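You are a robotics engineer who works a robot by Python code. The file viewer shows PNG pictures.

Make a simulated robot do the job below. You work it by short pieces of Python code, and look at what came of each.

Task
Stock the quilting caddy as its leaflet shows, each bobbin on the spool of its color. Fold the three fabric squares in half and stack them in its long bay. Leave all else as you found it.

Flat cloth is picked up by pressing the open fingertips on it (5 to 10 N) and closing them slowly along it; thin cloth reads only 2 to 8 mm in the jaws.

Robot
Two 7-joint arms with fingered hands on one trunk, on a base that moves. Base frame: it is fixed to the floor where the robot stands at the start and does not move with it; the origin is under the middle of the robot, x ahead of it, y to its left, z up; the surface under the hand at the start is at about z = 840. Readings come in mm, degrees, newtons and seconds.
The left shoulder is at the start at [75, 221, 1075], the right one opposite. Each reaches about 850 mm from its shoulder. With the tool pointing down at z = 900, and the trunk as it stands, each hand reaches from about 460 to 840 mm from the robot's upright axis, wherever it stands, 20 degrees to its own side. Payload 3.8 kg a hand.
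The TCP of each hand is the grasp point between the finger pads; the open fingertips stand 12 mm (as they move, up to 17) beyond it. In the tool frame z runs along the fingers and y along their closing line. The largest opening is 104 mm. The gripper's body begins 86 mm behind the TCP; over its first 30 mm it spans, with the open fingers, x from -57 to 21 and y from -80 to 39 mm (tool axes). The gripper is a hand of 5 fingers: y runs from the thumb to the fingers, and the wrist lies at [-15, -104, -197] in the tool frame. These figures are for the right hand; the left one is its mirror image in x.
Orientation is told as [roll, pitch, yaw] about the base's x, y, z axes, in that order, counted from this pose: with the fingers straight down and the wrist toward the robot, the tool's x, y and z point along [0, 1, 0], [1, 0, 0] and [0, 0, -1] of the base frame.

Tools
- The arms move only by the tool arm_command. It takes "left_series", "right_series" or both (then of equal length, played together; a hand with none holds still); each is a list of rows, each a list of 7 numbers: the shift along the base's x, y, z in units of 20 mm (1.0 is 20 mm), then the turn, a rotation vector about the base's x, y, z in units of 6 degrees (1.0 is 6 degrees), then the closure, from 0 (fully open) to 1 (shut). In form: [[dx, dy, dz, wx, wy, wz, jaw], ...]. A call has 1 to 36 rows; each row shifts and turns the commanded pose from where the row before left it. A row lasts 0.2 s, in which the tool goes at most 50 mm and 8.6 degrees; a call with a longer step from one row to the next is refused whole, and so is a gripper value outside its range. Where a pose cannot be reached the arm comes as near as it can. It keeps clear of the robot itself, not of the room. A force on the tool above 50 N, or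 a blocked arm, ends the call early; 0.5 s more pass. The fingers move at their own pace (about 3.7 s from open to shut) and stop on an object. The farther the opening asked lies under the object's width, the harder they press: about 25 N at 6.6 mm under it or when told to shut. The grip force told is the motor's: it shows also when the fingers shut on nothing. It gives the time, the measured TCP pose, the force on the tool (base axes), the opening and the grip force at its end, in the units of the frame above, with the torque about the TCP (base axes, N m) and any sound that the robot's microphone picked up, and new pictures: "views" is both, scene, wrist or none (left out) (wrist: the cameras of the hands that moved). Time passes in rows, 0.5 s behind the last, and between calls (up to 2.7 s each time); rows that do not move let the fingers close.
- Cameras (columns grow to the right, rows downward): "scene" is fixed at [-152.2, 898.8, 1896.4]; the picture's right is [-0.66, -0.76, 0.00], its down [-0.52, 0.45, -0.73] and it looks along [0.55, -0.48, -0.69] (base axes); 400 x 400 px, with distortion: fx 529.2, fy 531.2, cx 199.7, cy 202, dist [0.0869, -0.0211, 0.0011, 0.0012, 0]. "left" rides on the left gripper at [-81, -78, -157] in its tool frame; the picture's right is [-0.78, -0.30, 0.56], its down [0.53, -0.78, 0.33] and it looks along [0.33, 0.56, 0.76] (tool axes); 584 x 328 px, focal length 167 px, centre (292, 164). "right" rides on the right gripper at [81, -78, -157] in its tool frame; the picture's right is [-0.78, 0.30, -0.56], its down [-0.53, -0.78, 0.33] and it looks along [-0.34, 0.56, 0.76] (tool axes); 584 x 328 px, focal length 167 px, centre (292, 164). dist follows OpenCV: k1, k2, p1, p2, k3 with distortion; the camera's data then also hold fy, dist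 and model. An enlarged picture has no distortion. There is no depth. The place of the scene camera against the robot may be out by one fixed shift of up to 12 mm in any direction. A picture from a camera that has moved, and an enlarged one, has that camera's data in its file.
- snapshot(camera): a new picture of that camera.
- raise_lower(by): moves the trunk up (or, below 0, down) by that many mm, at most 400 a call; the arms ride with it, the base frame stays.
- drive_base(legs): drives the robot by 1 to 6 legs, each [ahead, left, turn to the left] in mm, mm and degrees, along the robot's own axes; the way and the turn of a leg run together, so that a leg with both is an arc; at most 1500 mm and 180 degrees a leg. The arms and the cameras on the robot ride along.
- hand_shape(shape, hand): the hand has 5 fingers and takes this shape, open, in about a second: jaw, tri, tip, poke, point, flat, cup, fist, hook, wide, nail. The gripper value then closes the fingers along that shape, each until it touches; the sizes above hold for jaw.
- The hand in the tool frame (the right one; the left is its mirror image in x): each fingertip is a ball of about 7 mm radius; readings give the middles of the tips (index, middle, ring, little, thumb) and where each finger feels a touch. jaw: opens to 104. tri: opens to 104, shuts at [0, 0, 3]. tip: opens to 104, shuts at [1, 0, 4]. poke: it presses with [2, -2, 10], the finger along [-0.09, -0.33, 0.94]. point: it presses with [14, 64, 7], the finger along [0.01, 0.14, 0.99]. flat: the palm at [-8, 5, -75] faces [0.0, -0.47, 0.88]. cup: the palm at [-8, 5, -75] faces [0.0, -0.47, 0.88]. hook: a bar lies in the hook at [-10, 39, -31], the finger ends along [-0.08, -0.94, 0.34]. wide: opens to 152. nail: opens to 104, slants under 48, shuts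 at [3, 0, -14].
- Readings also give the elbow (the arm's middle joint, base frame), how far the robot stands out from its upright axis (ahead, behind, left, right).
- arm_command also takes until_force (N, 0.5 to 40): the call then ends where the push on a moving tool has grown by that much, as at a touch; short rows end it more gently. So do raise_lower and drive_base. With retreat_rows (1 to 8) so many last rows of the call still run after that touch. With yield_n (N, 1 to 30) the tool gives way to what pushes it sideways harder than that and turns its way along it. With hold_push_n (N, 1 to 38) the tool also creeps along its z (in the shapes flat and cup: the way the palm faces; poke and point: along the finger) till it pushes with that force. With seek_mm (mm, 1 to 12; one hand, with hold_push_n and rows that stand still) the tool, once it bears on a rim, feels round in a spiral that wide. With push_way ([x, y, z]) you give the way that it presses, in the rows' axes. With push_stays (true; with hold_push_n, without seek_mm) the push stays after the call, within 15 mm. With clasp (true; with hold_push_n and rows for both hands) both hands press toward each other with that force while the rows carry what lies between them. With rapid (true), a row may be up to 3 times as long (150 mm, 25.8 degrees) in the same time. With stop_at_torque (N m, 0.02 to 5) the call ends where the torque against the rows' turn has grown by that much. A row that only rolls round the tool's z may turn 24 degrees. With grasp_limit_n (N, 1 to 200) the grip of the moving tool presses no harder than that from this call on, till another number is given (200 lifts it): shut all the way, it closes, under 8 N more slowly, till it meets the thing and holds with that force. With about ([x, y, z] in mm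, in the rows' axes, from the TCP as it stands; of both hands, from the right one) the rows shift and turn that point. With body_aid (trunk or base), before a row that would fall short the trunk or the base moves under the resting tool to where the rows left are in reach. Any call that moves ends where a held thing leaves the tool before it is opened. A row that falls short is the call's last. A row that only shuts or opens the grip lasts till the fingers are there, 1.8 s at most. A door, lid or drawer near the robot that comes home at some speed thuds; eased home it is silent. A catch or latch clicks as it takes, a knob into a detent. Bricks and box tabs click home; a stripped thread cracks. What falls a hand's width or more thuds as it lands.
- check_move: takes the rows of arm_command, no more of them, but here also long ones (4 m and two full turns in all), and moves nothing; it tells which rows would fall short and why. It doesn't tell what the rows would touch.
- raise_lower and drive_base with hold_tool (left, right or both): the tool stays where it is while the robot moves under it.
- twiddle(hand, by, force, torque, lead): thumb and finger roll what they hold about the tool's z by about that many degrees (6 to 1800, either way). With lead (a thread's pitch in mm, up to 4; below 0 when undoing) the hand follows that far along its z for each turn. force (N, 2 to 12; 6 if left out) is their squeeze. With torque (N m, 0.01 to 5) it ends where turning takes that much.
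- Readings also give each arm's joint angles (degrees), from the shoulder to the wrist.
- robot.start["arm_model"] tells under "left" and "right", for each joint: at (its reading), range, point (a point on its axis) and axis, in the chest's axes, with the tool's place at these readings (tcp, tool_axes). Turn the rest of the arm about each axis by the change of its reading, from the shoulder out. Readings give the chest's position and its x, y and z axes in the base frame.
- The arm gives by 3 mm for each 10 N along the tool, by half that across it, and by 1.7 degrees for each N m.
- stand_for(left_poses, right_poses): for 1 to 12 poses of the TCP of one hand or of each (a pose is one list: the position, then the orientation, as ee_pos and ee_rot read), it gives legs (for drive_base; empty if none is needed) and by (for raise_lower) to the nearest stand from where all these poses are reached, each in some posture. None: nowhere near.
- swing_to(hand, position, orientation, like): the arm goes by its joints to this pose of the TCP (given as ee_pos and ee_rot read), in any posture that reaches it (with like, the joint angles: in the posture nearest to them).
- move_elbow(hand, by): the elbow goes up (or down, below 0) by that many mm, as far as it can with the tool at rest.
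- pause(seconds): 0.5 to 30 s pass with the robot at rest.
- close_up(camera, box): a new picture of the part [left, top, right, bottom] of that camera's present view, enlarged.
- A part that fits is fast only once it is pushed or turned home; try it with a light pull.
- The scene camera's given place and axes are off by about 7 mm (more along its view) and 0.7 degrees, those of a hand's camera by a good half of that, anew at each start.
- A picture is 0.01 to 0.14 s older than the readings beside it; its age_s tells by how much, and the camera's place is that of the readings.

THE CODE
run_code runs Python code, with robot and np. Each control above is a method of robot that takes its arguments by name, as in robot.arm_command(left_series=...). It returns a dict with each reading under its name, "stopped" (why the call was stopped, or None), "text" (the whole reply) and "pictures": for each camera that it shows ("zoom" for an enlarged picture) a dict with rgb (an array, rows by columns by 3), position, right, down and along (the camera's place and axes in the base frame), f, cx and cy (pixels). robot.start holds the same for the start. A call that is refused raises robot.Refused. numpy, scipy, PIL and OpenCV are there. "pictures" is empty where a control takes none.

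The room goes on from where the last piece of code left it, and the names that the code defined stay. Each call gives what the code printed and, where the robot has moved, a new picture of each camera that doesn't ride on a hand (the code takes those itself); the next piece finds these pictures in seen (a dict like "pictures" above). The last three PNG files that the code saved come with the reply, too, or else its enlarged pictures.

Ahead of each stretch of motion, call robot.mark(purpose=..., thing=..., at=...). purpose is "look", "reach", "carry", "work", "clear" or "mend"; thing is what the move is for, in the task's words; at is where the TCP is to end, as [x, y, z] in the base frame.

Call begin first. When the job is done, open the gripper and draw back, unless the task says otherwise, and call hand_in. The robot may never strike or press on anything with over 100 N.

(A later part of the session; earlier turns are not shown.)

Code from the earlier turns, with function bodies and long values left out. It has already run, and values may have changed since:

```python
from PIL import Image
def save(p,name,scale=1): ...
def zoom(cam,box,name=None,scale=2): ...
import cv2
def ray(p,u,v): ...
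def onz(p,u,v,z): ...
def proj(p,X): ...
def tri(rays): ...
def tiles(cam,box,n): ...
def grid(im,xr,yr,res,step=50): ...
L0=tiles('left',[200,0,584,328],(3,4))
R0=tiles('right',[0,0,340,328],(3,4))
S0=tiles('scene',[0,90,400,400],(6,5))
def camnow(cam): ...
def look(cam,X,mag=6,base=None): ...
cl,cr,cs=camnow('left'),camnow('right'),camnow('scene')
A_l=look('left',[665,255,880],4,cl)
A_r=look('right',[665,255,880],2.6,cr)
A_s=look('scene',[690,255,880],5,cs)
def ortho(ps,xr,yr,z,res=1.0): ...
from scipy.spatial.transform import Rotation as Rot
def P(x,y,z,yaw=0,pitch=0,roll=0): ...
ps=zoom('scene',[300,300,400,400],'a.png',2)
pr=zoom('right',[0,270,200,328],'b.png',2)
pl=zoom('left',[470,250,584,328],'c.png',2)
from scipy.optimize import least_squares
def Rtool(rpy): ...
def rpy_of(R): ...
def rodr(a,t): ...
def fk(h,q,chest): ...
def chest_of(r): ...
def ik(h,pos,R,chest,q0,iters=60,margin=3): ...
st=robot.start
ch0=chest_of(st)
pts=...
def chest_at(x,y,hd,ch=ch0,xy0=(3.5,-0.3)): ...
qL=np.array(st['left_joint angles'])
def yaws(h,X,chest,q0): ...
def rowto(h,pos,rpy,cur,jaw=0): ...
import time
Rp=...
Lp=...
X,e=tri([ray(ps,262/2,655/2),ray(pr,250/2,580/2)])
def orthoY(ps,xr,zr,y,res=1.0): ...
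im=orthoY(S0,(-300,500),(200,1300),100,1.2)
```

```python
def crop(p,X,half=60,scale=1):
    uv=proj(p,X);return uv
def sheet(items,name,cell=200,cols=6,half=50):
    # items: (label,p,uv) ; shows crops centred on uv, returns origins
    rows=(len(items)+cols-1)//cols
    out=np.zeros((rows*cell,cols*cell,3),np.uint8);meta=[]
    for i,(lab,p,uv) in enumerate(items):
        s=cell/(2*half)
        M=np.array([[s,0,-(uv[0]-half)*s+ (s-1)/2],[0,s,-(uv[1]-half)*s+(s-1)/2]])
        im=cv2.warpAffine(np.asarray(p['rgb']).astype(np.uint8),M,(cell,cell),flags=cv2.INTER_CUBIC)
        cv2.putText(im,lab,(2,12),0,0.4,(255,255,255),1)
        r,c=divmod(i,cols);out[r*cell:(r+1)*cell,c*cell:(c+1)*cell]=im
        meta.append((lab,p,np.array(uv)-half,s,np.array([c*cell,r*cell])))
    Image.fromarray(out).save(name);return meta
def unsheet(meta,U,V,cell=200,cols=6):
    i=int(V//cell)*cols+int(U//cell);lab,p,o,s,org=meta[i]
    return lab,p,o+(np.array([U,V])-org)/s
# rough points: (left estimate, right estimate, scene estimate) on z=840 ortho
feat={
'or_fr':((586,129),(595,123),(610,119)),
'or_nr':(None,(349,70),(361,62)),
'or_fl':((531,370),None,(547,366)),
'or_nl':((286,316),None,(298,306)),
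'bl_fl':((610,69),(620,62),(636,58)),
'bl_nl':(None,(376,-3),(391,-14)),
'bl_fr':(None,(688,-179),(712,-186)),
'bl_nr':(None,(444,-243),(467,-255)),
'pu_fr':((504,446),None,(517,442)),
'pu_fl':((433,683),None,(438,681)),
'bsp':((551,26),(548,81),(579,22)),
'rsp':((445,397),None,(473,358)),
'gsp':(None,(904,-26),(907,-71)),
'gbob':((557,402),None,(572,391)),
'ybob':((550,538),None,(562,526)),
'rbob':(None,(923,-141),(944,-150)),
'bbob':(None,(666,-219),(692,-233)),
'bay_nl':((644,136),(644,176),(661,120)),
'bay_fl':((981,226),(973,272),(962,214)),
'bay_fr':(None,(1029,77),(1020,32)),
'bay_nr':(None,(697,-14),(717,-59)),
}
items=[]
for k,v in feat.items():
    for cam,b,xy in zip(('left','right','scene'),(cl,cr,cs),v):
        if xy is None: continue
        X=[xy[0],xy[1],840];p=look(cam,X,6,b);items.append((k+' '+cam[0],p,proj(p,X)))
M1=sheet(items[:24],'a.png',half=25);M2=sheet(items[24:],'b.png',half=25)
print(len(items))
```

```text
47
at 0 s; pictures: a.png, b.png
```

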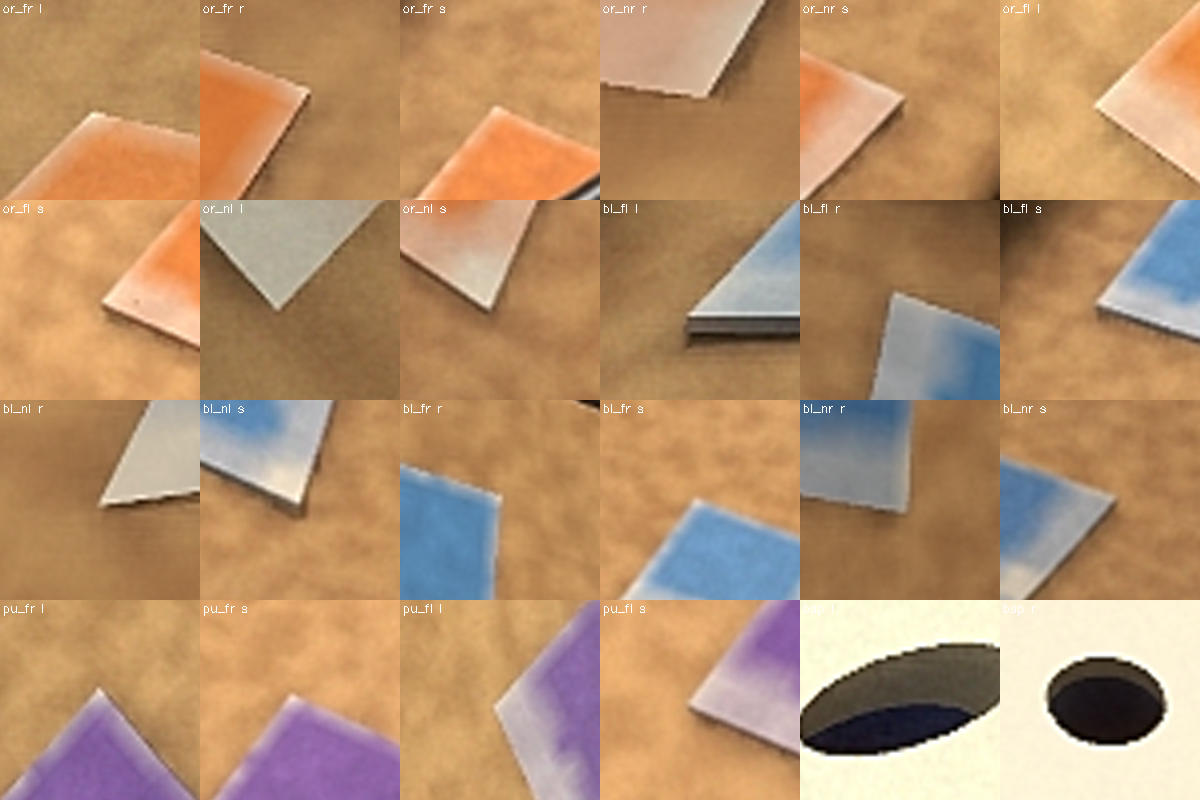

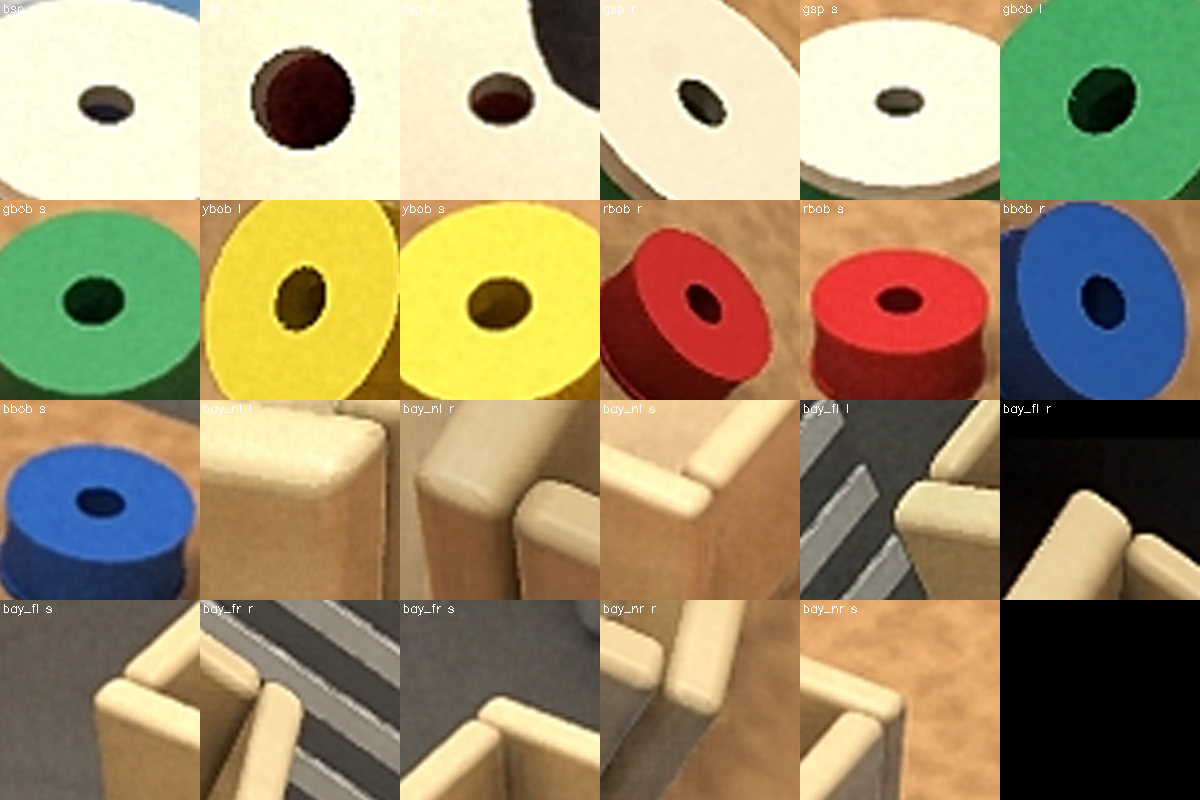

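```python
pk1=[(94,113),(311,91),(496,106),(707,97),(905,97),(1095,106),(103,303),(278,310),(490,307),(686,315),(893,293),(1097,304),(101,505),(301,504),(502,496),(696,499),(907,512),(1116,498),(99,688),(292,695),(495,708),(690,704),(908,699),(1107,701)]
pk2=[(106,104),(303,98),(502,99),(702,103),(900,101),(1102,100),(94,300),(301,299),(500,304),(703,303),(900,300),(1103,301),(101,502),(352,455),(458,492),(700,500),(908,497),(1097,503),(107,688),(285,692),(490,705),(695,695),(893,703)]
OBS=[]  # (name, view id, normalised x,y, sigma)
def nrm(p,uv): return np.array([(uv[0]-p['cx'])/p['f'],(uv[1]-p['cy'])/p['f']])
for M,pk in((M1,pk1),(M2,pk2)):
    for U,V in pk:
        lab,p,uv=unsheet(M,U+0.5,V+0.5);n,c=lab.split()
        OBS.append((n,c,nrm(p,uv),(2.5 if n.startswith('bay') else 0.7)/p['f']))
for k,v in pts.items() if isinstance(pts,dict) else []:
    pass
pp={
'tipY':((550,69),(738,48),(396,187)),'tipB':((789,113),(623,164),(620,283)),'tipG':((341,311),None,(246,345)),'tipR':((542,388),None,(473,446)),
'peg':((266,409),None,(35,412))}
for k,v in pp.items():
    for c,p,a in zip('lrs',(A_l,A_r,A_s),v):
        if a: OBS.append((k,c,nrm(p,(a[0]/2,a[1]/2)),1.0/p['f']))
# disc centres by circle fit
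def seg(p,col):
    hsv=cv2.cvtColor(np.asarray(p['rgb']).astype(np.uint8),cv2.COLOR_RGB2HSV).astype(int);H,S,V=hsv[...,0],hsv[...,1],hsv[...,2]
    return {'R':((H<5)|(H>170))&(S>140),'G':(H>55)&(H<90)&(S>100),'B':(H>100)&(H<125)&(S>110),'Y':(H>20)&(H<33)&(S>165)}[col]
def circfit(XY,it=6):
    w=np.ones(len(XY),bool)
    for i in range(it):
        A=np.c_[2*XY[w],np.ones(w.sum())];s=np.linalg.lstsq(A,(XY[w]**2).sum(1),rcond=None)[0]
        c=s[:2];r=np.sqrt(s[2]+c@c);d=np.linalg.norm(XY-c,axis=1)-r
        w=np.abs(d)<max(0.25,1.8*np.sqrt(np.mean(d[w]**2)))
    return c,r,np.sqrt(np.mean(d[w]**2)),w.mean()
def onzs(p,uv,z):
    uv=np.asarray(uv,float)
    d=np.array(p['along'])+np.outer((uv[:,0]-p['cx'])/p['f'],p['right'])+np.outer((uv[:,1]-p['cy'])/p['f'],p['down'])
    o=np.array(p['position']);return o+d*((z-o[2])/d[:,2])[:,None]
def edgefit(p,c,r,z,search=3.0,angs=None,sign=0,dbg=None):
    # subpixel radial edge search round a horizontal circle; returns centre, radius, rms, inlier share
    img=np.asarray(p['rgb']).astype(np.float32);H,W=img.shape[:2]
    if angs is None: angs=np.arange(0,360,3)
    a=np.radians(angs);c=np.array(c[:2],float)
    for sr in (search,max(search/2.5,0.8)):
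        rr=np.linspace(r-sr,r+sr,61)
        Pp=np.stack([c[0]+np.outer(np.cos(a),rr),c[1]+np.outer(np.sin(a),rr),np.full((len(a),len(rr)),z)],-1)
        uv=(proj(p,Pp)-0.5).astype(np.float32)
        ok=((uv[...,0]>1)&(uv[...,0]<W-2)&(uv[...,1]>1)&(uv[...,1]<H-2)).all(1)
        pr_=cv2.remap(img,uv[...,0],uv[...,1],cv2.INTER_LINEAR)
        from scipy.ndimage import gaussian_filter1d
        dd=gaussian_filter1d(pr_,0.2/(rr[1]-rr[0]),axis=1,order=1)
        g=np.linalg.norm(dd,axis=2) if sign==0 else np.maximum(sign*dd.sum(2),0)
        k=g.argmax(1);ok&=(k>1)&(k<59)
        XY=Pp[np.arange(len(a)),k,:2][ok]
        # ransac
        rng=np.random.default_rng(0);best=None
        for t in range(150):
            s3=XY[rng.choice(len(XY),3,replace=False)]
            try: s=np.linalg.solve(np.c_[2*s3,np.ones(3)],(s3**2).sum(1))
            except: continue
            c_=s[:2];r_=np.sqrt(max(s[2]+c_@c_,0))
            if abs(r_-r)>sr:continue
            inl=np.abs(np.linalg.norm(XY-c_,axis=1)-r_)<0.3
            if best is None or inl.sum()>best.sum():best=inl
        c,r,rms,_=circfit(XY[best],2)
    return c,r,rms,best.sum()/len(a),XY[best]
bp={'Y':((622,292),(759,230),(404,372)),'B':((833,359),(668,347),(621,467)),'G':((441,494),(507,102),(258,527)),'R':((623,585),(375,217),None)}
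for k,v in bp.items():
    for c,p,a in zip('lrs',(A_l,A_r,A_s),v):
        if not a: continue
        X=onz(p,a[0]/2,a[1]/2,852);cc,r,rms,sh,_=edgefit(p,X,25,852);print(k,c,cc,round(r,2),round(rms,2),round(sh,2))
        OBS.append(('base'+k,c,nrm(p,proj(p,[cc[0],cc[1],852])),0.4/p['f']))
def camRT(p):
    M=np.array([p['right'],p['down'],p['along']]).T;U,_,Vt=np.linalg.svd(M);return np.array(p['position'],float),U@Vt
V0={'l':camRT(cl),'r':camRT(cr),'s':camRT(cs)}
names=sorted({o[0] for o in OBS})
X0={}
for n in names:
    rs=[]
    for o in OBS:
        if o[0]==n:
            t,R=V0[o[1]];d=R@np.r_[o[2],1];rs.append((t,d/np.linalg.norm(d)))
    X0[n]=tri(rs)[0]
def unpack(x):
    V={c:(V0[c][0]+x[6*i:6*i+3],Rot.from_rotvec(np.radians(x[6*i+3:6*i+6])).as_matrix()@V0[c][1]) for i,c in enumerate('lrs')}
    return V,{n:x[18+3*i:21+3*i] for i,n in enumerate(names)}
def res(x):
    V,X=unpack(x);r=[]
    for n,c,m,s in OBS:
        t,R=V[c];q=R.T@(X[n]-t);r+=list((q[:2]/q[2]-m)/s)
    r+=list(x[0:3]/3.2)+list(x[3:6]/0.35)+list(x[6:9]/3.2)+list(x[9:12]/0.35)+list(x[12:15]/9)+list(x[15:18]/0.5)
    for k in 'YBGR': r+=list((X['tip'+k]-X['base'+k])[:2]/0.3)
    for grp,s in ((['baseY','baseB','baseG','baseR'],0.1),(['tipY','tipB','tipG','tipR'],0.3),(['bsp','rsp','gsp'],0.15),(['gbob','ybob','rbob','bbob'],0.15),(['bay_nl','bay_fl','bay_fr','bay_nr'],0.5)):
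        z=np.array([X[g][2] for g in grp]);r+=list((z-z.mean())/s)
    return np.array(r)
x0=np.r_[np.zeros(18),np.concatenate([X0[n] for n in names])]
sol=least_squares(res,x0,loss='soft_l1');V1,X1=unpack(sol.x)
np.set_printoptions(precision=2,suppress=True)
print(sol.x[:18].reshape(3,6),sol.cost,len(res(sol.x)))
for n in names: print(n,X1[n])
```

```text
Y l [698.4 234.4] 25.09 0.12 0.82
Y r [709.7 231.6] 25.21 0.12 0.78
Y s [720.7 228.7] 25.4 0.13 0.83
B l [628.7 214.5] 24.99 0.11 0.98
B r [639.3 211.7] 25.19 0.1 0.92
B s [650.6 207.5] 25.37 0.12 0.92
G l [678.9 303.6] 25.07 0.13 0.93
G r [689.9 301.6] 25.19 0.1 0.92
G s [698.6 299.1] 25.39 0.11 0.86
R l [609.  283.8] 25.02 0.1 0.74
R r [619.6 281.7] 25.19 0.1 0.96
[[ 2.2  -0.07  1.5  -0.3   0.27  0.21]
 [-3.43 -0.19 -2.    0.11  0.21  0.54]
 [ 4.71  2.1   2.77  0.56  0.38 -0.87]] 9.263848289344406 185
baseB [631.41 213.27 851.23]
baseG [680.81 303.12 851.23]
baseR [611.17 282.86 851.23]
baseY [701.03 233.54 851.23]
bay_fl [896.52 241.42 880.83]
bay_fr [945.98  72.82 880.77]
bay_nl [608.81 157.53 880.63]
bay_nr [658.   -10.78 880.76]
bbob [ 656.09 -211.    846.8 ]
bl_fl [615.13  65.34 836.91]
bl_fr [ 685.67 -176.18  836.35]
bl_nl [370.8   -3.11 837.37]
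bl_nr [ 440.82 -244.    836.37]
bsp [524.83  69.42 885.49]
gbob [553.03 399.58 846.8 ]
gsp [832.24 -20.48 885.49]
or_fl [533.33 369.94 836.96]
or_fr [590.73 125.61 836.37]
or_nl [285.5  314.7  836.95]
or_nr [343.27  70.16 836.49]
peg [744.88 329.76 867.43]
pu_fl [432.6  685.37 836.63]
pu_fr [507.03 445.73 836.62]
rbob [ 903.87 -132.76  846.8 ]
rsp [432.48 387.2  885.48]
tipB [631.3  213.27 921.85]
tipG [680.74 303.14 921.74]
tipR [611.14 282.71 921.78]
tipY [701.01 233.34 921.7 ]
ybob [545.36 532.24 846.79]
at 0 s; pictures: none, as the robot has not moved
```

```python
def withRT(p,t,R):
    q=dict(p);q['position']=np.array(t);q['right'],q['down'],q['along']=R[:,0],R[:,1],R[:,2];return q
def cS(p): return withRT(p,*V1['s'])
def c0(p,c): return withRT(p,*V1[c])
TZ=835.0;CZ=851.2;ANG=16.26
def look0(cam,X,mag=6):
    b={'left':cl,'right':cr,'scene':cs}[cam];c=cam[0]
    return c0(look(cam,X,mag,c0(b,c)),c)
def oview(p,c,z,half=45,res=0.15):
    xr=(c[0]-half,c[0]+half);yr=(c[1]-half,c[1]+half)
    im=ortho([p],xr,yr,z,res)
    for x in range(int(np.ceil(xr[0]/10))*10,int(xr[1])+1,10):
        v=int(round((xr[1]-x)/res));cv2.putText(im,str(x),(1,v+4),0,0.35,(0,0,0),1)
        for y in range(int(np.ceil(yr[0]/10))*10,int(yr[1])+1,10):
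            u=int(round((yr[1]-y)/res));cv2.drawMarker(im,(u,v),(0,0,0),0,4,1)
    for y in range(int(np.ceil(yr[0]/10))*10,int(yr[1])+1,10):
        cv2.putText(im,str(y),(int(round((yr[1]-y)/res))-10,10),0,0.35,(0,0,0),1)
    return im
def hs(ims,name,cols=None):
    cols=cols or len(ims);h=max(i.shape[0] for i in ims);w=max(i.shape[1] for i in ims)
    out=np.zeros((h*((len(ims)+cols-1)//cols),w*cols,3),np.uint8)
    for k,i in enumerate(ims): r,c=divmod(k,cols);out[r*h:r*h+i.shape[0],c*w:c*w+i.shape[1]]=i
    Image.fromarray(out).save(name)
Zr_l=look0('left',[825,305,860],6);Zr_s=look0('scene',[800,280,860],6);Zr_r=look0('right',[790,270,860],4)
hs([oview(p,(795,285),CZ,75,0.25) for p in (Zr_l,Zr_s)],'a.png')
Zc_r=look0('right',[740,-155,860],6);Zc_s=look0('scene',[740,-155,860],6)
hs([oview(p,(755,-165),TZ,60,0.2) for p in (Zc_r,Zc_s)],'b.png')
Zb_s=look0('scene',[505,630,845],6);Zt_l=look0('left',[533,466,845],6);Zt_s=look0('scene',[533,466,845],6)
hs([oview(Zb_s,(505,630),TZ,45,0.2),oview(Zt_l,(537,466),TZ,27,0.12),oview(Zt_s,(537,466),TZ,27,0.12)],'c.png')
for n,cam in (('bsp','right'),('rsp','left'),('gsp','right'),('gsp','scene'),('gbob','left'),('ybob','left'),('bbob','right'),('rbob','scene')):
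    X=X1[n];p=look0(cam,X,6)
    print(n,cam,edgefit(p,X,17.5 if 'sp' in n else 12,X[2],2)[:4],edgefit(p,X,3.2,X[2],1.2)[:4])
p=look0('left',[312,362,885],4);X=onz(c0(cl,'l'),844/2,567/2,885.5);print('ysp',edgefit(p,X,17.5,885.5,3)[:4])
```

```text
bsp right (array([524.8 ,  69.46]), np.float64(18.072251824466186), np.float64(0.05399227691763288), np.float64(1.0)) (array([524.83,  69.49]), np.float64(3.2999713918887337), np.float64(0.04051528350544706), np.float64(1.0))
rsp left (array([432.52, 387.27]), np.float64(18.083355492868254), np.float64(0.05935479979800828), np.float64(0.9833333333333333)) (array([432.53, 387.28]), np.float64(3.30655098485082), np.float64(0.040262511029172846), np.float64(1.0))
gsp right (array([832.25, -20.38]), np.float64(18.14655944015876), np.float64(0.11369177071509141), np.float64(1.0)) (array([832.3 , -20.42]), np.float64(3.1938168793468087), np.float64(0.11118313162440673), np.float64(1.0))
gsp scene (array([832.21, -20.33]), np.float64(18.170887046733924), np.float64(0.09858961792358086), np.float64(1.0)) (array([832.16, -20.29]), np.float64(3.185013876958832), np.float64(0.10899949573404843), np.float64(0.9916666666666667))
gbob left (array([552.93, 399.59]), np.float64(12.53512489059706), np.float64(0.07643892923712925), np.float64(0.9833333333333333)) (array([553.01, 399.61]), np.float64(3.2831947063384064), np.float64(0.06625940423679398), np.float64(1.0))
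ybob left (array([545.41, 532.23]), np.float64(12.594950874155652), np.float64(0.08267041982940258), np.float64(1.0)) (array([545.45, 532.26]), np.float64(3.264340469184838), np.float64(0.08570750945989568), np.float64(1.0))
bbob right (array([ 655.95, -210.92]), np.float64(12.54469717239242), np.float64(0.09231195871757786), np.float64(0.9916666666666667)) (array([ 656.  , -211.02]), np.float64(3.2637564078895074), np.float64(0.07946094202258962), np.float64(1.0))
rbob scene (array([ 903.85, -132.66]), np.float64(12.539200446541344), np.float64(0.11117591531602225), np.float64(0.9166666666666666)) (array([ 903.88, -132.76]), np.float64(3.242067254573438), np.float64(0.10068743030934842), np.float64(1.0))
ysp (array([313.75, 357.87]), np.float64(18.104036102775385), np.float64(0.06425670009552766), np.float64(0.9833333333333333))
at 0 s; pictures: a.png, b.png, c.png
```

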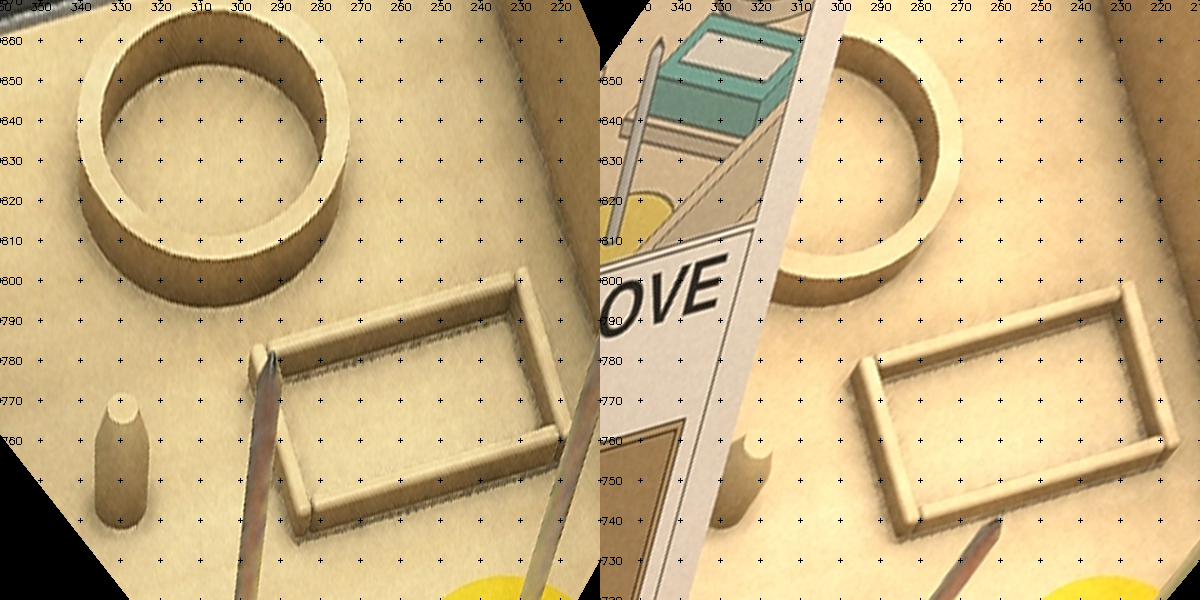

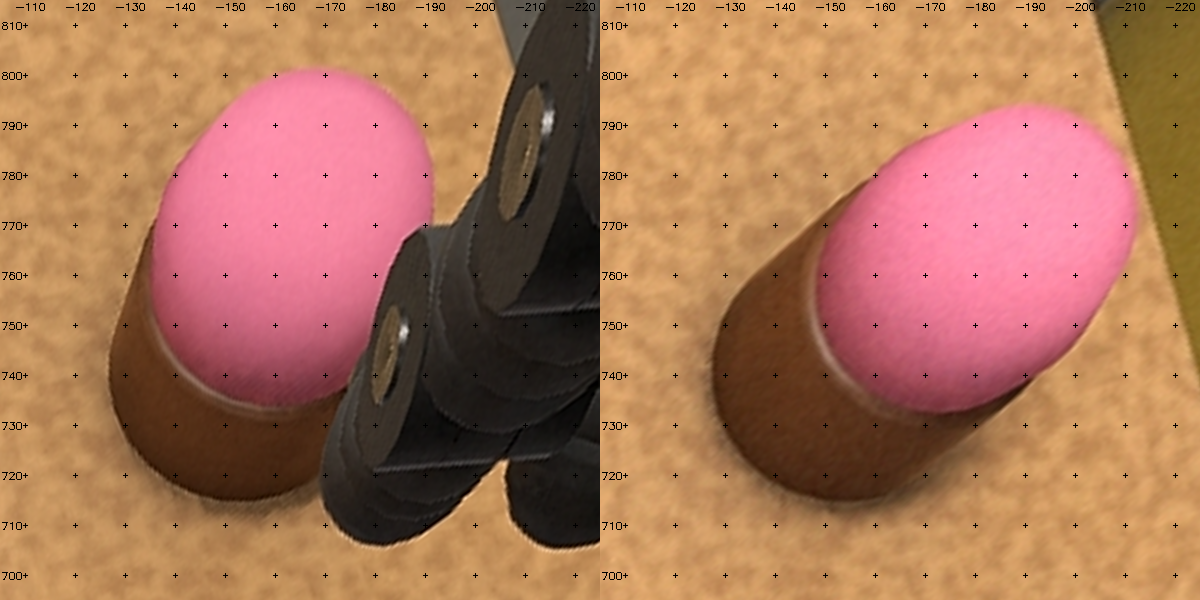

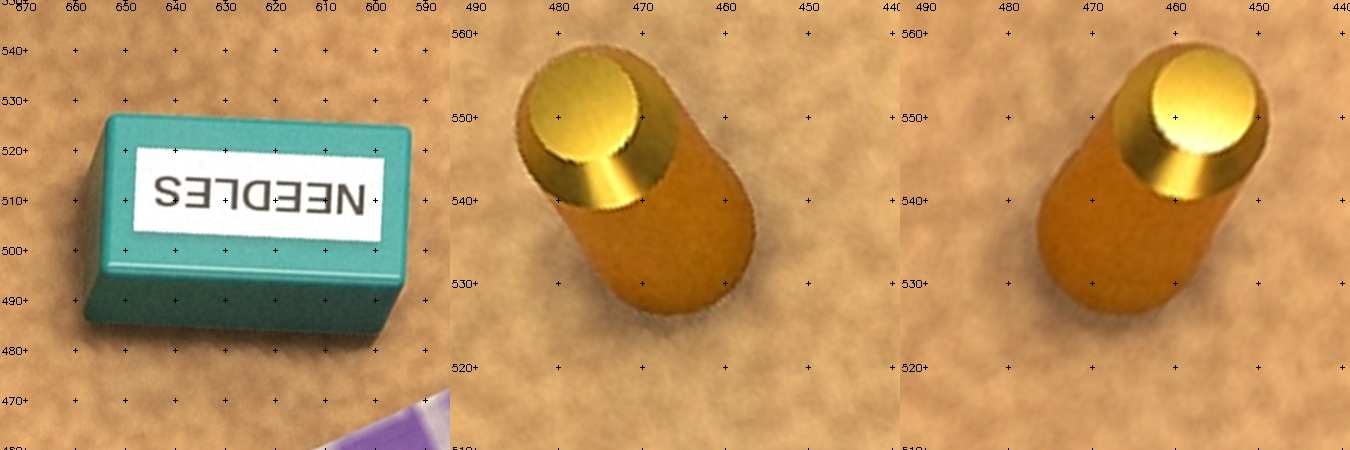

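```python
ca,sa=np.cos(np.radians(ANG)),np.sin(np.radians(ANG))
def uv_(X): return np.array([X[0]*ca+X[1]*sa,-X[0]*sa+X[1]*ca]+list(X[2:]))
def xy_(U): return np.array([U[0]*ca-U[1]*sa,U[0]*sa+U[1]*ca]+list(U[2:]))
def orthoT(ps,ur,vr,z,res=1.0,step=50):
    Rz=Rot.from_euler('z',-ANG,degrees=True).as_matrix()
    qs=[withRT(p,Rz@np.array(p['position']),Rz@np.array([p['right'],p['down'],p['along']]).T) for p in ps]
    return grid(ortho(qs,ur,vr,z,res),ur,vr,res,step)
Image.fromarray(orthoT([cS(p) for p in S0],(280,1000),(-480,700),TZ)).save('a.png')
Image.fromarray(orthoT([c0(p,'r') for p in R0]+[c0(p,'l') for p in L0],(280,1000),(-480,700),TZ)).save('b.png')
# leaflet corners
pl=c0(cl,'l');pz=c0(zoom('left',[95,0,325,200]),'l');ps=cS(zoom('scene',[0,130,170,370]))
print('top right',[uv_(tri([ray(pz,584/2,-3/2),ray(ps,165,19)])[0])],'bottom right',uv_(tri([ray(pz,951/2,378/2),ray(ps,263,186)])[0]))
OBJ=dict(cush=[740.5,-153,TZ],ring=[826.3,307.4,CZ],box=[499.3,627.8,TZ],frame=[765.5,258.6,CZ],thim=[536.3,466.5,TZ],peg=[744.9,329.8,CZ],ysp=[313.75,357.9,TZ])
for k in ('bsp','rsp','gsp','gbob','ybob','rbob','bbob'): OBJ[k]=[X1[k][0],X1[k][1],TZ]
for k in 'YBGR': OBJ['pin'+k]=[X1['base'+k][0],X1['base'+k][1],CZ]
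OBJ={k:np.array(v,float) for k,v in OBJ.items()}
for k,v in OBJ.items(): print(k,uv_(v))
for x in (795,800,805,810):
    q,e,pts_=ik('left',np.array([x,221,860.]),Rtool([0,0,0]),ch0,qL,margin=0,iters=200)
    print(x,q,e,np.linalg.norm(pts_[5]-pts_[1]),robot.check_move(left_series=[rowto('left',(x,221,860),[0,0,0],st)])['text'][:120])
```

```text
top right [array([ 876.41,  157.68, 1101.04])] bottom right [718.94 161.   839.69]
cush [ 668.04 -354.22  835.  ]
ring [879.32  63.74 851.2 ]
box [655.11 462.89 835.  ]
frame [807.29  33.92 851.2 ]
thim [645.47 297.68 835.  ]
peg [807.45 108.04 851.2 ]
ysp [401.41 255.74 835.  ]
bsp [523.27 -80.31 835.  ]
rsp [523.6  250.62 835.  ]
gsp [ 793.22 -252.69  835.  ]
gbob [642.79 228.75 835.  ]
ybob [672.57 358.25 835.  ]
rbob [ 830.55 -380.53  835.  ]
bbob [ 570.77 -386.26  835.  ]
pinY [738.38  27.91 851.2 ]
pinB [665.87  27.95 851.2 ]
pinG [738.45 100.37 851.2 ]
pinR [665.93 100.42 851.2 ]
795 [-66.   147.    65.19  53.03  89.37 -40.83  31.74] 92.79079381200752 581.4200807605255 every row is in reach
left fingertips at the last pose, as now bent (base frame): [[853.0, 215.0, 857.0], [854.0, 232.0,
800 [-66.   147.    65.05  52.27  89.69 -40.3   31.41] 100.72580441569177 582.8809091540036 every row is in reach
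left fingertips at the last pose, as now bent (base frame): [[858.0, 215.0, 857.0], [859.0, 232.0,
805 [-66.   147.    64.91  51.54  90.   -39.78  31.1 ] 108.6251064326593 584.275618129061 left hand would fall short: row 1 (row 1: the arm is stretched; short by 4.0 mm and 0.0 degrees; the last pose is in rea
810 [-66.   147.    64.77  50.82  90.28 -39.26  30.82] 116.48798029653014 585.6073223751281 left hand would fall short: row 1 (row 1: the arm is stretched; short by 10.0 mm and 0.0 degrees; the last pose is in re
at 0 s; pictures: scene, a.png, b.png
```

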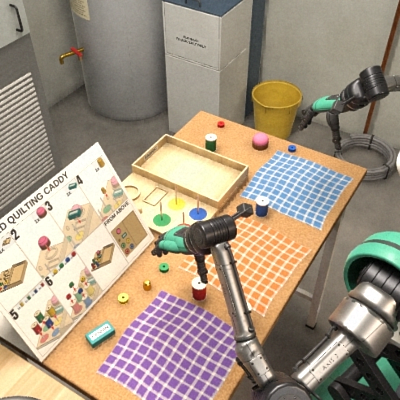

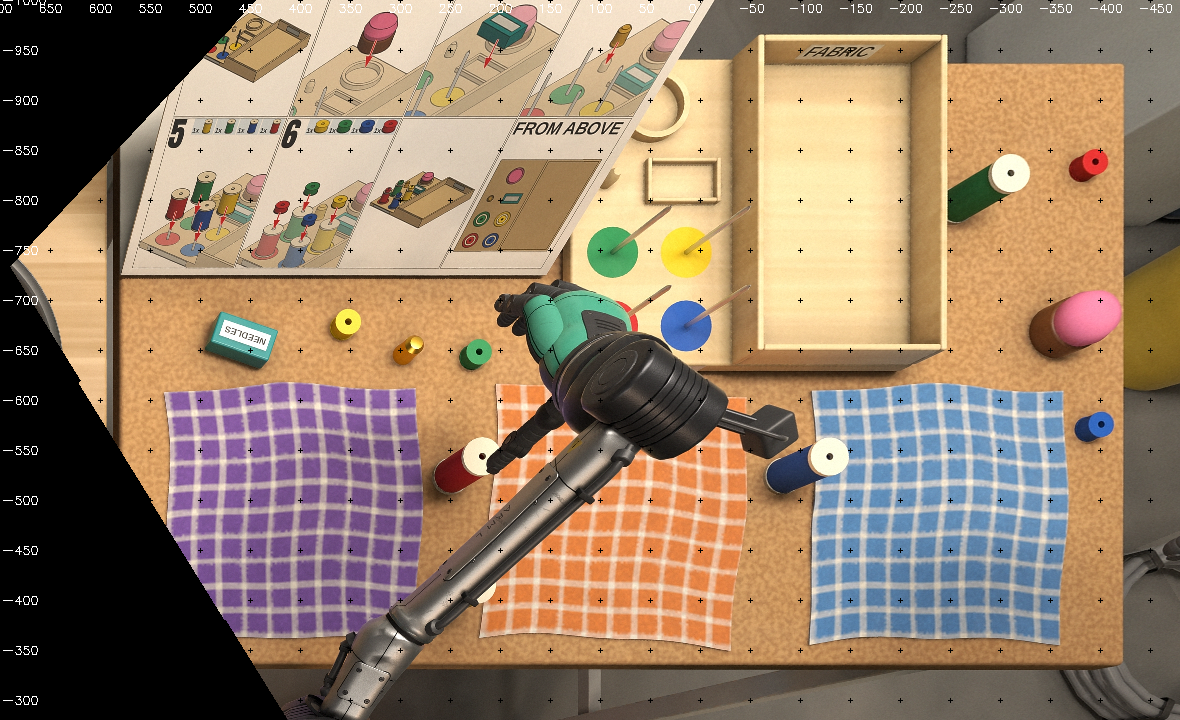

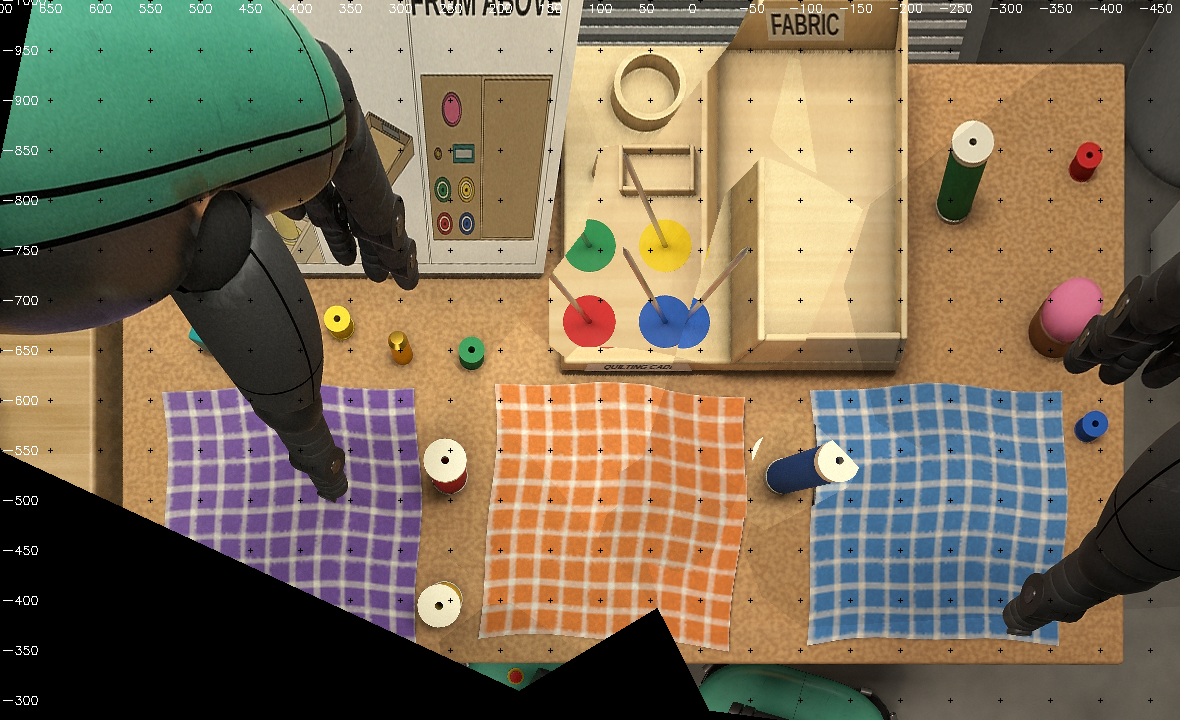

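```python
def leg_to(cur,u,v,hd):
    x,y,h=cur['robot x, y, heading'];T=xy_([u,v]);th=hd-h
    d=Rot.from_euler('z',-(h+th/2),degrees=True).as_matrix()[:2,:2]@(T-np.array([x,y]))
    d=d/np.sinc(np.radians(th/2)/np.pi)
    return [float(d[0]),float(d[1]),float(th)]
leg=leg_to(st,110,125,ANG);print(leg)
robot.mark(purpose='reach',thing='pincushion',at=[740,-153,856])
cur=robot.drive_base(legs=[leg]);print(cur['text'])
print(uv_(cur['robot x, y, heading'][:2]))
```

```text
[88.20892853380089, 140.48032585005228, 16.16]
time_s: 2.1
left_ee_pos: [367.9, 671.9, 989.8]
left_ee_rot: [-0.1, -0.3, 15.8]
left_ft_force: [0.0, 0.3, 0.2]
left_moment: [-0.04, 0.0, -0.02]
left_opening: 103.8
left_grip_force: 0.0
left_shape: jaw
left_fingertips: [[-6.0, 57.7, 3.4], [11.3, 59.5, 3.8], [27.4, 60.2, 0.3], [43.5, 56.3, -19.1], [-0.4, -59.3, 1.4]]
left_joint angles: [8.9, 64.8, 40.6, 122.9, 72.3, -97.0, 15.3]
left_elbow: [16.9, 649.9, 965.8]
right_ee_pos: [562.8, 188.7, 1043.1]
right_ee_rot: [-0.2, -0.1, 15.1]
right_ft_force: [-0.3, -0.1, 0.2]
right_moment: [0.01, -0.02, -0.01]
right_opening: 103.8
right_grip_force: 0.1
right_shape: jaw
right_fingertips: [[6.5, 57.8, 2.9], [-11.4, 58.6, 3.5], [-27.8, 58.7, 0.1], [-43.3, 57.3, -18.7], [-0.8, -59.2, 2.5]]
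right_joint angles: [116.7, 45.3, -74.6, 118.5, -105.4, 96.7, -109.6]
right_elbow: [456.1, -164.1, 1135.0]
trunk travel left (down, up): [-161.0, 296.0]
robot x, y, heading: [65.0, 152.0, 15.6]
stands out: [560.0, 360.0, 560.0, 480.0]
chest position: [98.9, 160.0, 1083.6]
chest axes: [[0.9377, 0.2632, -0.2266], [-0.2701, 0.9628, 0.0007], [0.2184, 0.0606, 0.974]]
[104.96 127.72]
at 2 s; pictures: scene
```

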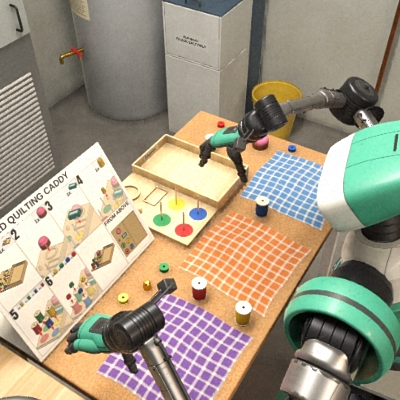

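```python
_res=res
def res2(x):
    V,X=unpack(x)
    e=[(np.linalg.norm(X['base'+a]-X['base'+b])-72)/0.05 for a,b in('YB','BR','RG','GY')]
    return np.r_[_res(x),e]
sol=least_squares(res2,sol.x,loss='soft_l1');Vold=V1;V1,X1=unpack(sol.x)
print(sol.x[:18].reshape(3,6),sol.cost)
Xo={k:v for k,v in OBJ.items()}
# similarity from the old map to the new one
Aold=np.array([[*Xo[k][:2],z] for k,z in(('bsp',885.49),('rsp',885.48),('gsp',885.49),('gbob',846.8),('ybob',846.8),('rbob',846.8),('bbob',846.8),('pinY',851.23),('pinR',851.23))])
Anew=np.array([X1[k] for k in('bsp','rsp','gsp','gbob','ybob','rbob','bbob','baseY','baseR')])
s_=np.linalg.norm(Anew-Anew.mean(0))/np.linalg.norm(Aold-Aold.mean(0));Rr,_=Rot.align_vectors(Anew-Anew.mean(0),Aold-Aold.mean(0))
OBJ={k:s_*Rr.apply(v-Aold.mean(0))+Anew.mean(0) for k,v in Xo.items()}
print(s_,np.degrees(Rr.as_rotvec()))
for k in ('bsp','gbob','baseY','tipY','peg','bay_nl','or_fl'):print(k,X1[k])
CZ=X1['baseY'][2];TZ=X1['bsp'][2]-50;print(TZ,CZ)
for k in OBJ: OBJ[k][2]=CZ if k in('ring','frame','peg') or k.startswith('pin') else TZ
# hand camera mounts: told and corrected, in the tool frame
def toolRT(r,h): return np.array(r[h+'_ee_pos'],float),Rtool(r[h+'_ee_rot'])
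CORR={}
for h,b in(('left',cl),('right',cr)):
    t,R=camRT(b);t1,R1=V1[h[0]];CORR[h]=(R.T@(t1-t),R.T@R1)
def corr(p,h):
    t,R=camRT(p);return withRT(p,t+R@CORR[h][0],R@CORR[h][1])
def inview(b,X,m=10):
    if (np.array(X)-b['position'])@b['along']<20: return False
    u=proj(b,X);H,W=b['rgb'].shape[:2];return m<u[0]<W-m and m<u[1]<H-m
def lookat(h,b,X,r):
    a=np.radians(np.arange(0,360,30));uv=proj(b,np.array(X)+np.c_[r*np.cos(a),r*np.sin(a),0*a])
    lo,hi=uv.min(0),uv.max(0);mag=min(6,584/(hi[0]-lo[0]+4),328/(hi[1]-lo[1]+4));mag=max(mag,1.2)
    w,hh=584/mag,328/mag;c=(lo+hi)/2
    l=int(round(min(max(c[0]-w/2,0),584-w)));t=int(round(min(max(c[1]-hh/2,0),328-hh)))
    z=zoom(h,[l,t,min(l+int(round(w)),584),min(t+int(round(hh)),328)])
    return withRT(z,*camRT(b))
def LM(keys):
    out=[]
    for k in keys:
        X=OBJ[k].copy()
        if k.startswith('pin'): out.append((k,X,25.03))
        elif k.endswith('sp'): out.append((k,X+[0,0,50],18.0))
        elif k.endswith('bob'): out.append((k,X+[0,0,X1['gbob'][2]-TZ],12.47))
    return out
def locate(h,lms,b=None,search=6,verbose=True,sp=4,sr=0.4,minshare=0.25):
    told=camnow(h);b=b or corr(told,h);b=withRT(told,*camRT(b));t0,R0=camRT(b)
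    zs=[(k,X,r,lookat(h,b,X,r+search)) for k,X,r in lms if inview(b,X,3)]
    t,R=t0,R0
    for it,srch in enumerate((search,1.5)):
        E=[]
        for k,X,r,z in zs:
            q=withRT(z,t,R)
            try: c,rr,rms,sh,XY=edgefit(q,X,r,X[2],srch)
            except Exception as e: continue
            if sh<minshare or abs(rr-r)>0.035*r+0.2: 
                if verbose and it: print('  drop',k,round(rr,2),round(sh,2))
                continue
            d=(np.c_[XY,np.full(len(XY),X[2])]-t)@R;E.append((k,X,r,d/d[:,2:3],sh))
        def f(x,split=False):
            tt=t0+x[:3];RR=Rot.from_rotvec(np.radians(x[3:])).as_matrix()@R0;o=[]
            for k,X,r,d,sh in E:
                D=d@RR.T;Q=tt+D*((X[2]-tt[2])/D[:,2])[:,None];o.append((np.linalg.norm(Q[:,:2]-X[:2],axis=1)-r))
            if split:return o
            return np.r_[np.concatenate(o)/0.5,x[:3]/sp,x[3:]/sr]
        s=least_squares(f,np.zeros(6),loss='soft_l1');t=t0+s.x[:3];R=Rot.from_rotvec(np.radians(s.x[3:])).as_matrix()@R0
    if verbose:
        print('  fit',[(e[0],round(e[4],2),round(float(np.sqrt(np.mean(o**2))),2)) for e,o in zip(E,f(s.x,True))])
        tt,Rt=camRT(told);print('  cam W-told',t-tt,np.degrees(Rot.from_matrix(R@Rt.T).as_rotvec()),'vs prior',s.x)
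    return withRT(told,t,R),told
bR,toldR=locate('right',LM(['pinY','pinB','pinG','pinR','gbob','ybob','rsp','ysp','bsp','gsp']))
bL,toldL=locate('left',LM(['pinY','pinB','pinG','pinR','gbob','ybob','rsp','ysp','bsp','gsp']))
save(toldR,'a.png',2);save(toldL,'b.png',2)
```

```text
[[ 2.08 -0.87  2.05 -0.31  0.29  0.18]
 [-4.06  1.15 -1.76  0.11  0.22  0.52]
 [ 8.28 -1.97 -1.45  0.56  0.39 -0.91]] 9.696973481098627
0.9935491418954026 [-0.    0.   -0.03]
bsp [523.45  70.2  887.69]
gbob [551.61 398.25 849.24]
baseY [698.56 233.2  853.64]
tipY [698.54 232.99 923.66]
peg [742.19 328.78 869.72]
bay_nl [606.93 157.72 882.84]
or_fl [532.02 368.81 839.48]
837.6872774122808 853.6406094514007
  fit [('pinY', np.float64(0.99), 0.35), ('pinB', np.float64(1.0), 0.21), ('pinG', np.float64(0.98), 0.25), ('pinR', np.float64(0.99), 0.15), ('gbob', np.float64(1.0), 0.08), ('ybob', np.float64(1.0), 0.3), ('rsp', np.float64(0.98), 0.11), ('bsp', np.float64(1.0), 0.33), ('gsp', np.float64(0.63), 0.38)]
  cam W-told [-3.07 -2.07 -1.43] [0.23 0.52 0.59] vs prior [ 1.15 -2.08  0.33  0.18  0.27  0.08]
  fit [('gbob', np.float64(1.0), 0.07), ('ybob', np.float64(1.0), 0.06)]
  cam W-told [ 2.06 -0.26  1.89] [-0.46  0.22  0.15] vs prior [-0.18  0.01 -0.16 -0.09  0.03 -0.03]
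at 2 s; pictures: a.png, b.png
```

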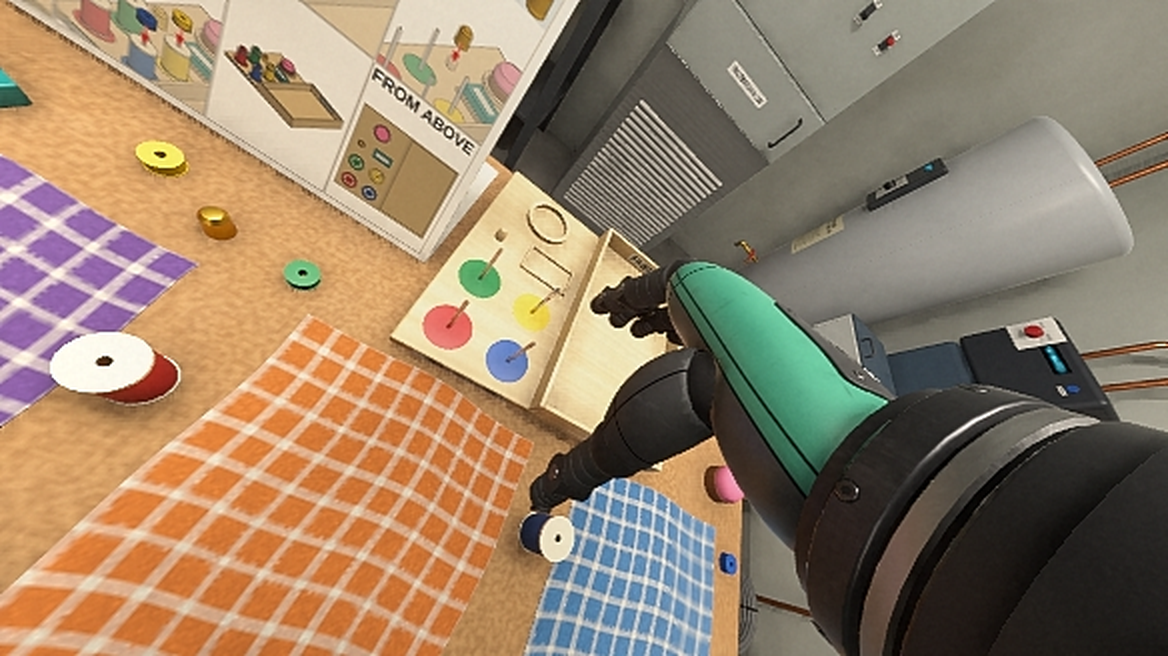

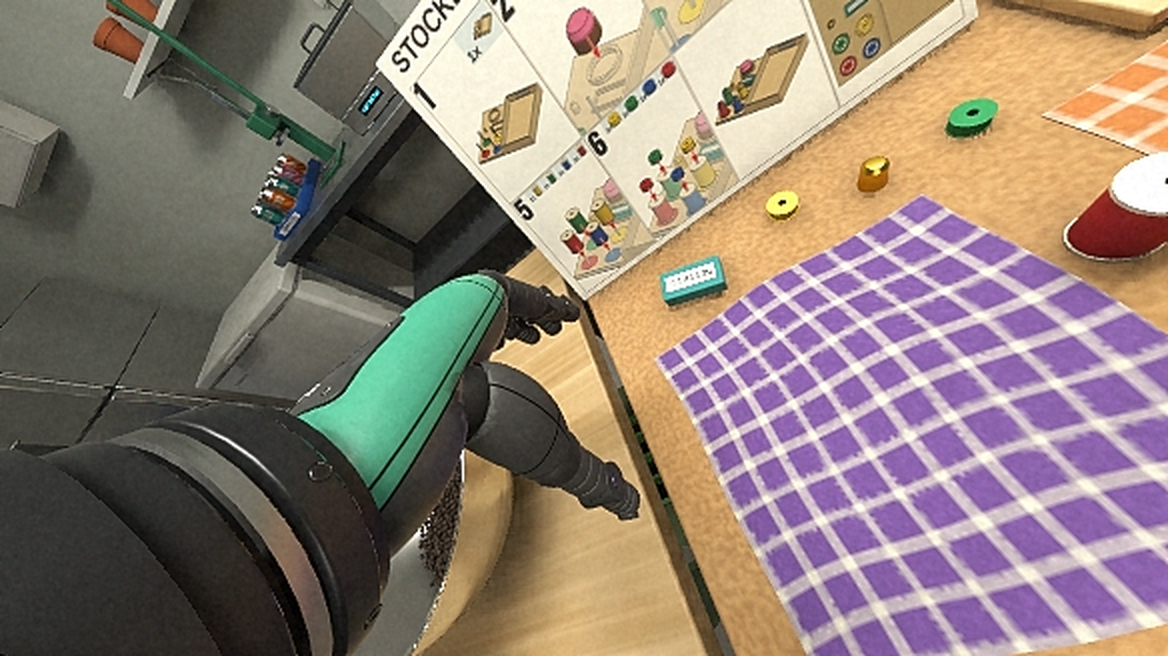

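```python
bR,toldR=locate('right',LM(['pinY','pinB','pinG','pinR']),b=bR)
z=lookat('right',bR,OBJ['ring'],45)
for zz in (8,):
    print('ring out',edgefit(z,OBJ['ring'],33,CZ+zz,2)[:4],'in',edgefit(z,OBJ['ring'],27.5,CZ+zz,2)[:4])
z2=lookat('right',bR,xy_([807,55,CZ]),65)
def oT(p,c,z,half=45,res=0.15,step=10):
    Rz=Rot.from_euler('z',-ANG,degrees=True).as_matrix()
    return oview(withRT(p,Rz@np.array(p['position']),Rz@np.array([p['right'],p['down'],p['along']]).T),uv_(c),z,half,res)
hs([oT(z,OBJ['ring'],CZ+8,45,0.15),oT(z2,xy_([805,55,CZ]),CZ,66,0.22)],'a.png')
print({k:uv_(OBJ[k]) for k in('ring','frame','peg','pinY','pinR')})
def tipsoverlay(h,r,b):
    t,R=toolRT(r,h);tips=np.array(r[h+'_fingertips'])@R.T+t;ims=[]
    for i in (0,4):
        z=lookat(h,b,tips[i],14);im=np.asarray(z['rgb']).astype(np.float32)
        im=(255*(im/255)**0.5).astype(np.uint8).copy()
        for j in range(5):
            d=tips[j]-z['position'];d/=np.linalg.norm(d);e1=np.cross(d,[0,0,1]);e1/=np.linalg.norm(e1);e2=np.cross(d,e1)
            a=np.radians(np.arange(0,360,10));uv=proj(z,tips[j]+7*(np.outer(np.cos(a),e1)+np.outer(np.sin(a),e2)))
            for q in uv: cv2.circle(im,(int(q[0]),int(q[1])),1,(255,0,0),-1)
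        ims.append(im)
    return ims
hs(tipsoverlay('right',cur,toldR)+tipsoverlay('left',cur,toldL),'b.png',2)
```

```text
fit [('pinY', np.float64(0.99), 0.11), ('pinB', np.float64(0.98), 0.1), ('pinG', np.float64(0.98), 0.1), ('pinR', np.float64(1.0), 0.09)]
  cam W-told [-4.74 -1.08 -1.17] [0.08 0.3  0.57] vs prior [-1.67  0.99  0.27 -0.15 -0.22 -0.03]
ring out (array([823.23, 306.86]), np.float64(33.01829834899019), np.float64(0.11650912749244645), np.float64(0.95)) in (array([823.25, 306.86]), np.float64(27.374856971740694), np.float64(0.09967910136503486), np.float64(1.0))
{'ring': array([875.98,  63.79, 853.64]), 'frame': array([804.39,  34.2 , 853.64]), 'peg': array([804.59, 107.84, 853.64]), 'pinY': array([735.93,  28.27, 853.64]), 'pinR': array([663.98, 100.34, 853.64])}
at 2 s; pictures: a.png, b.png
```

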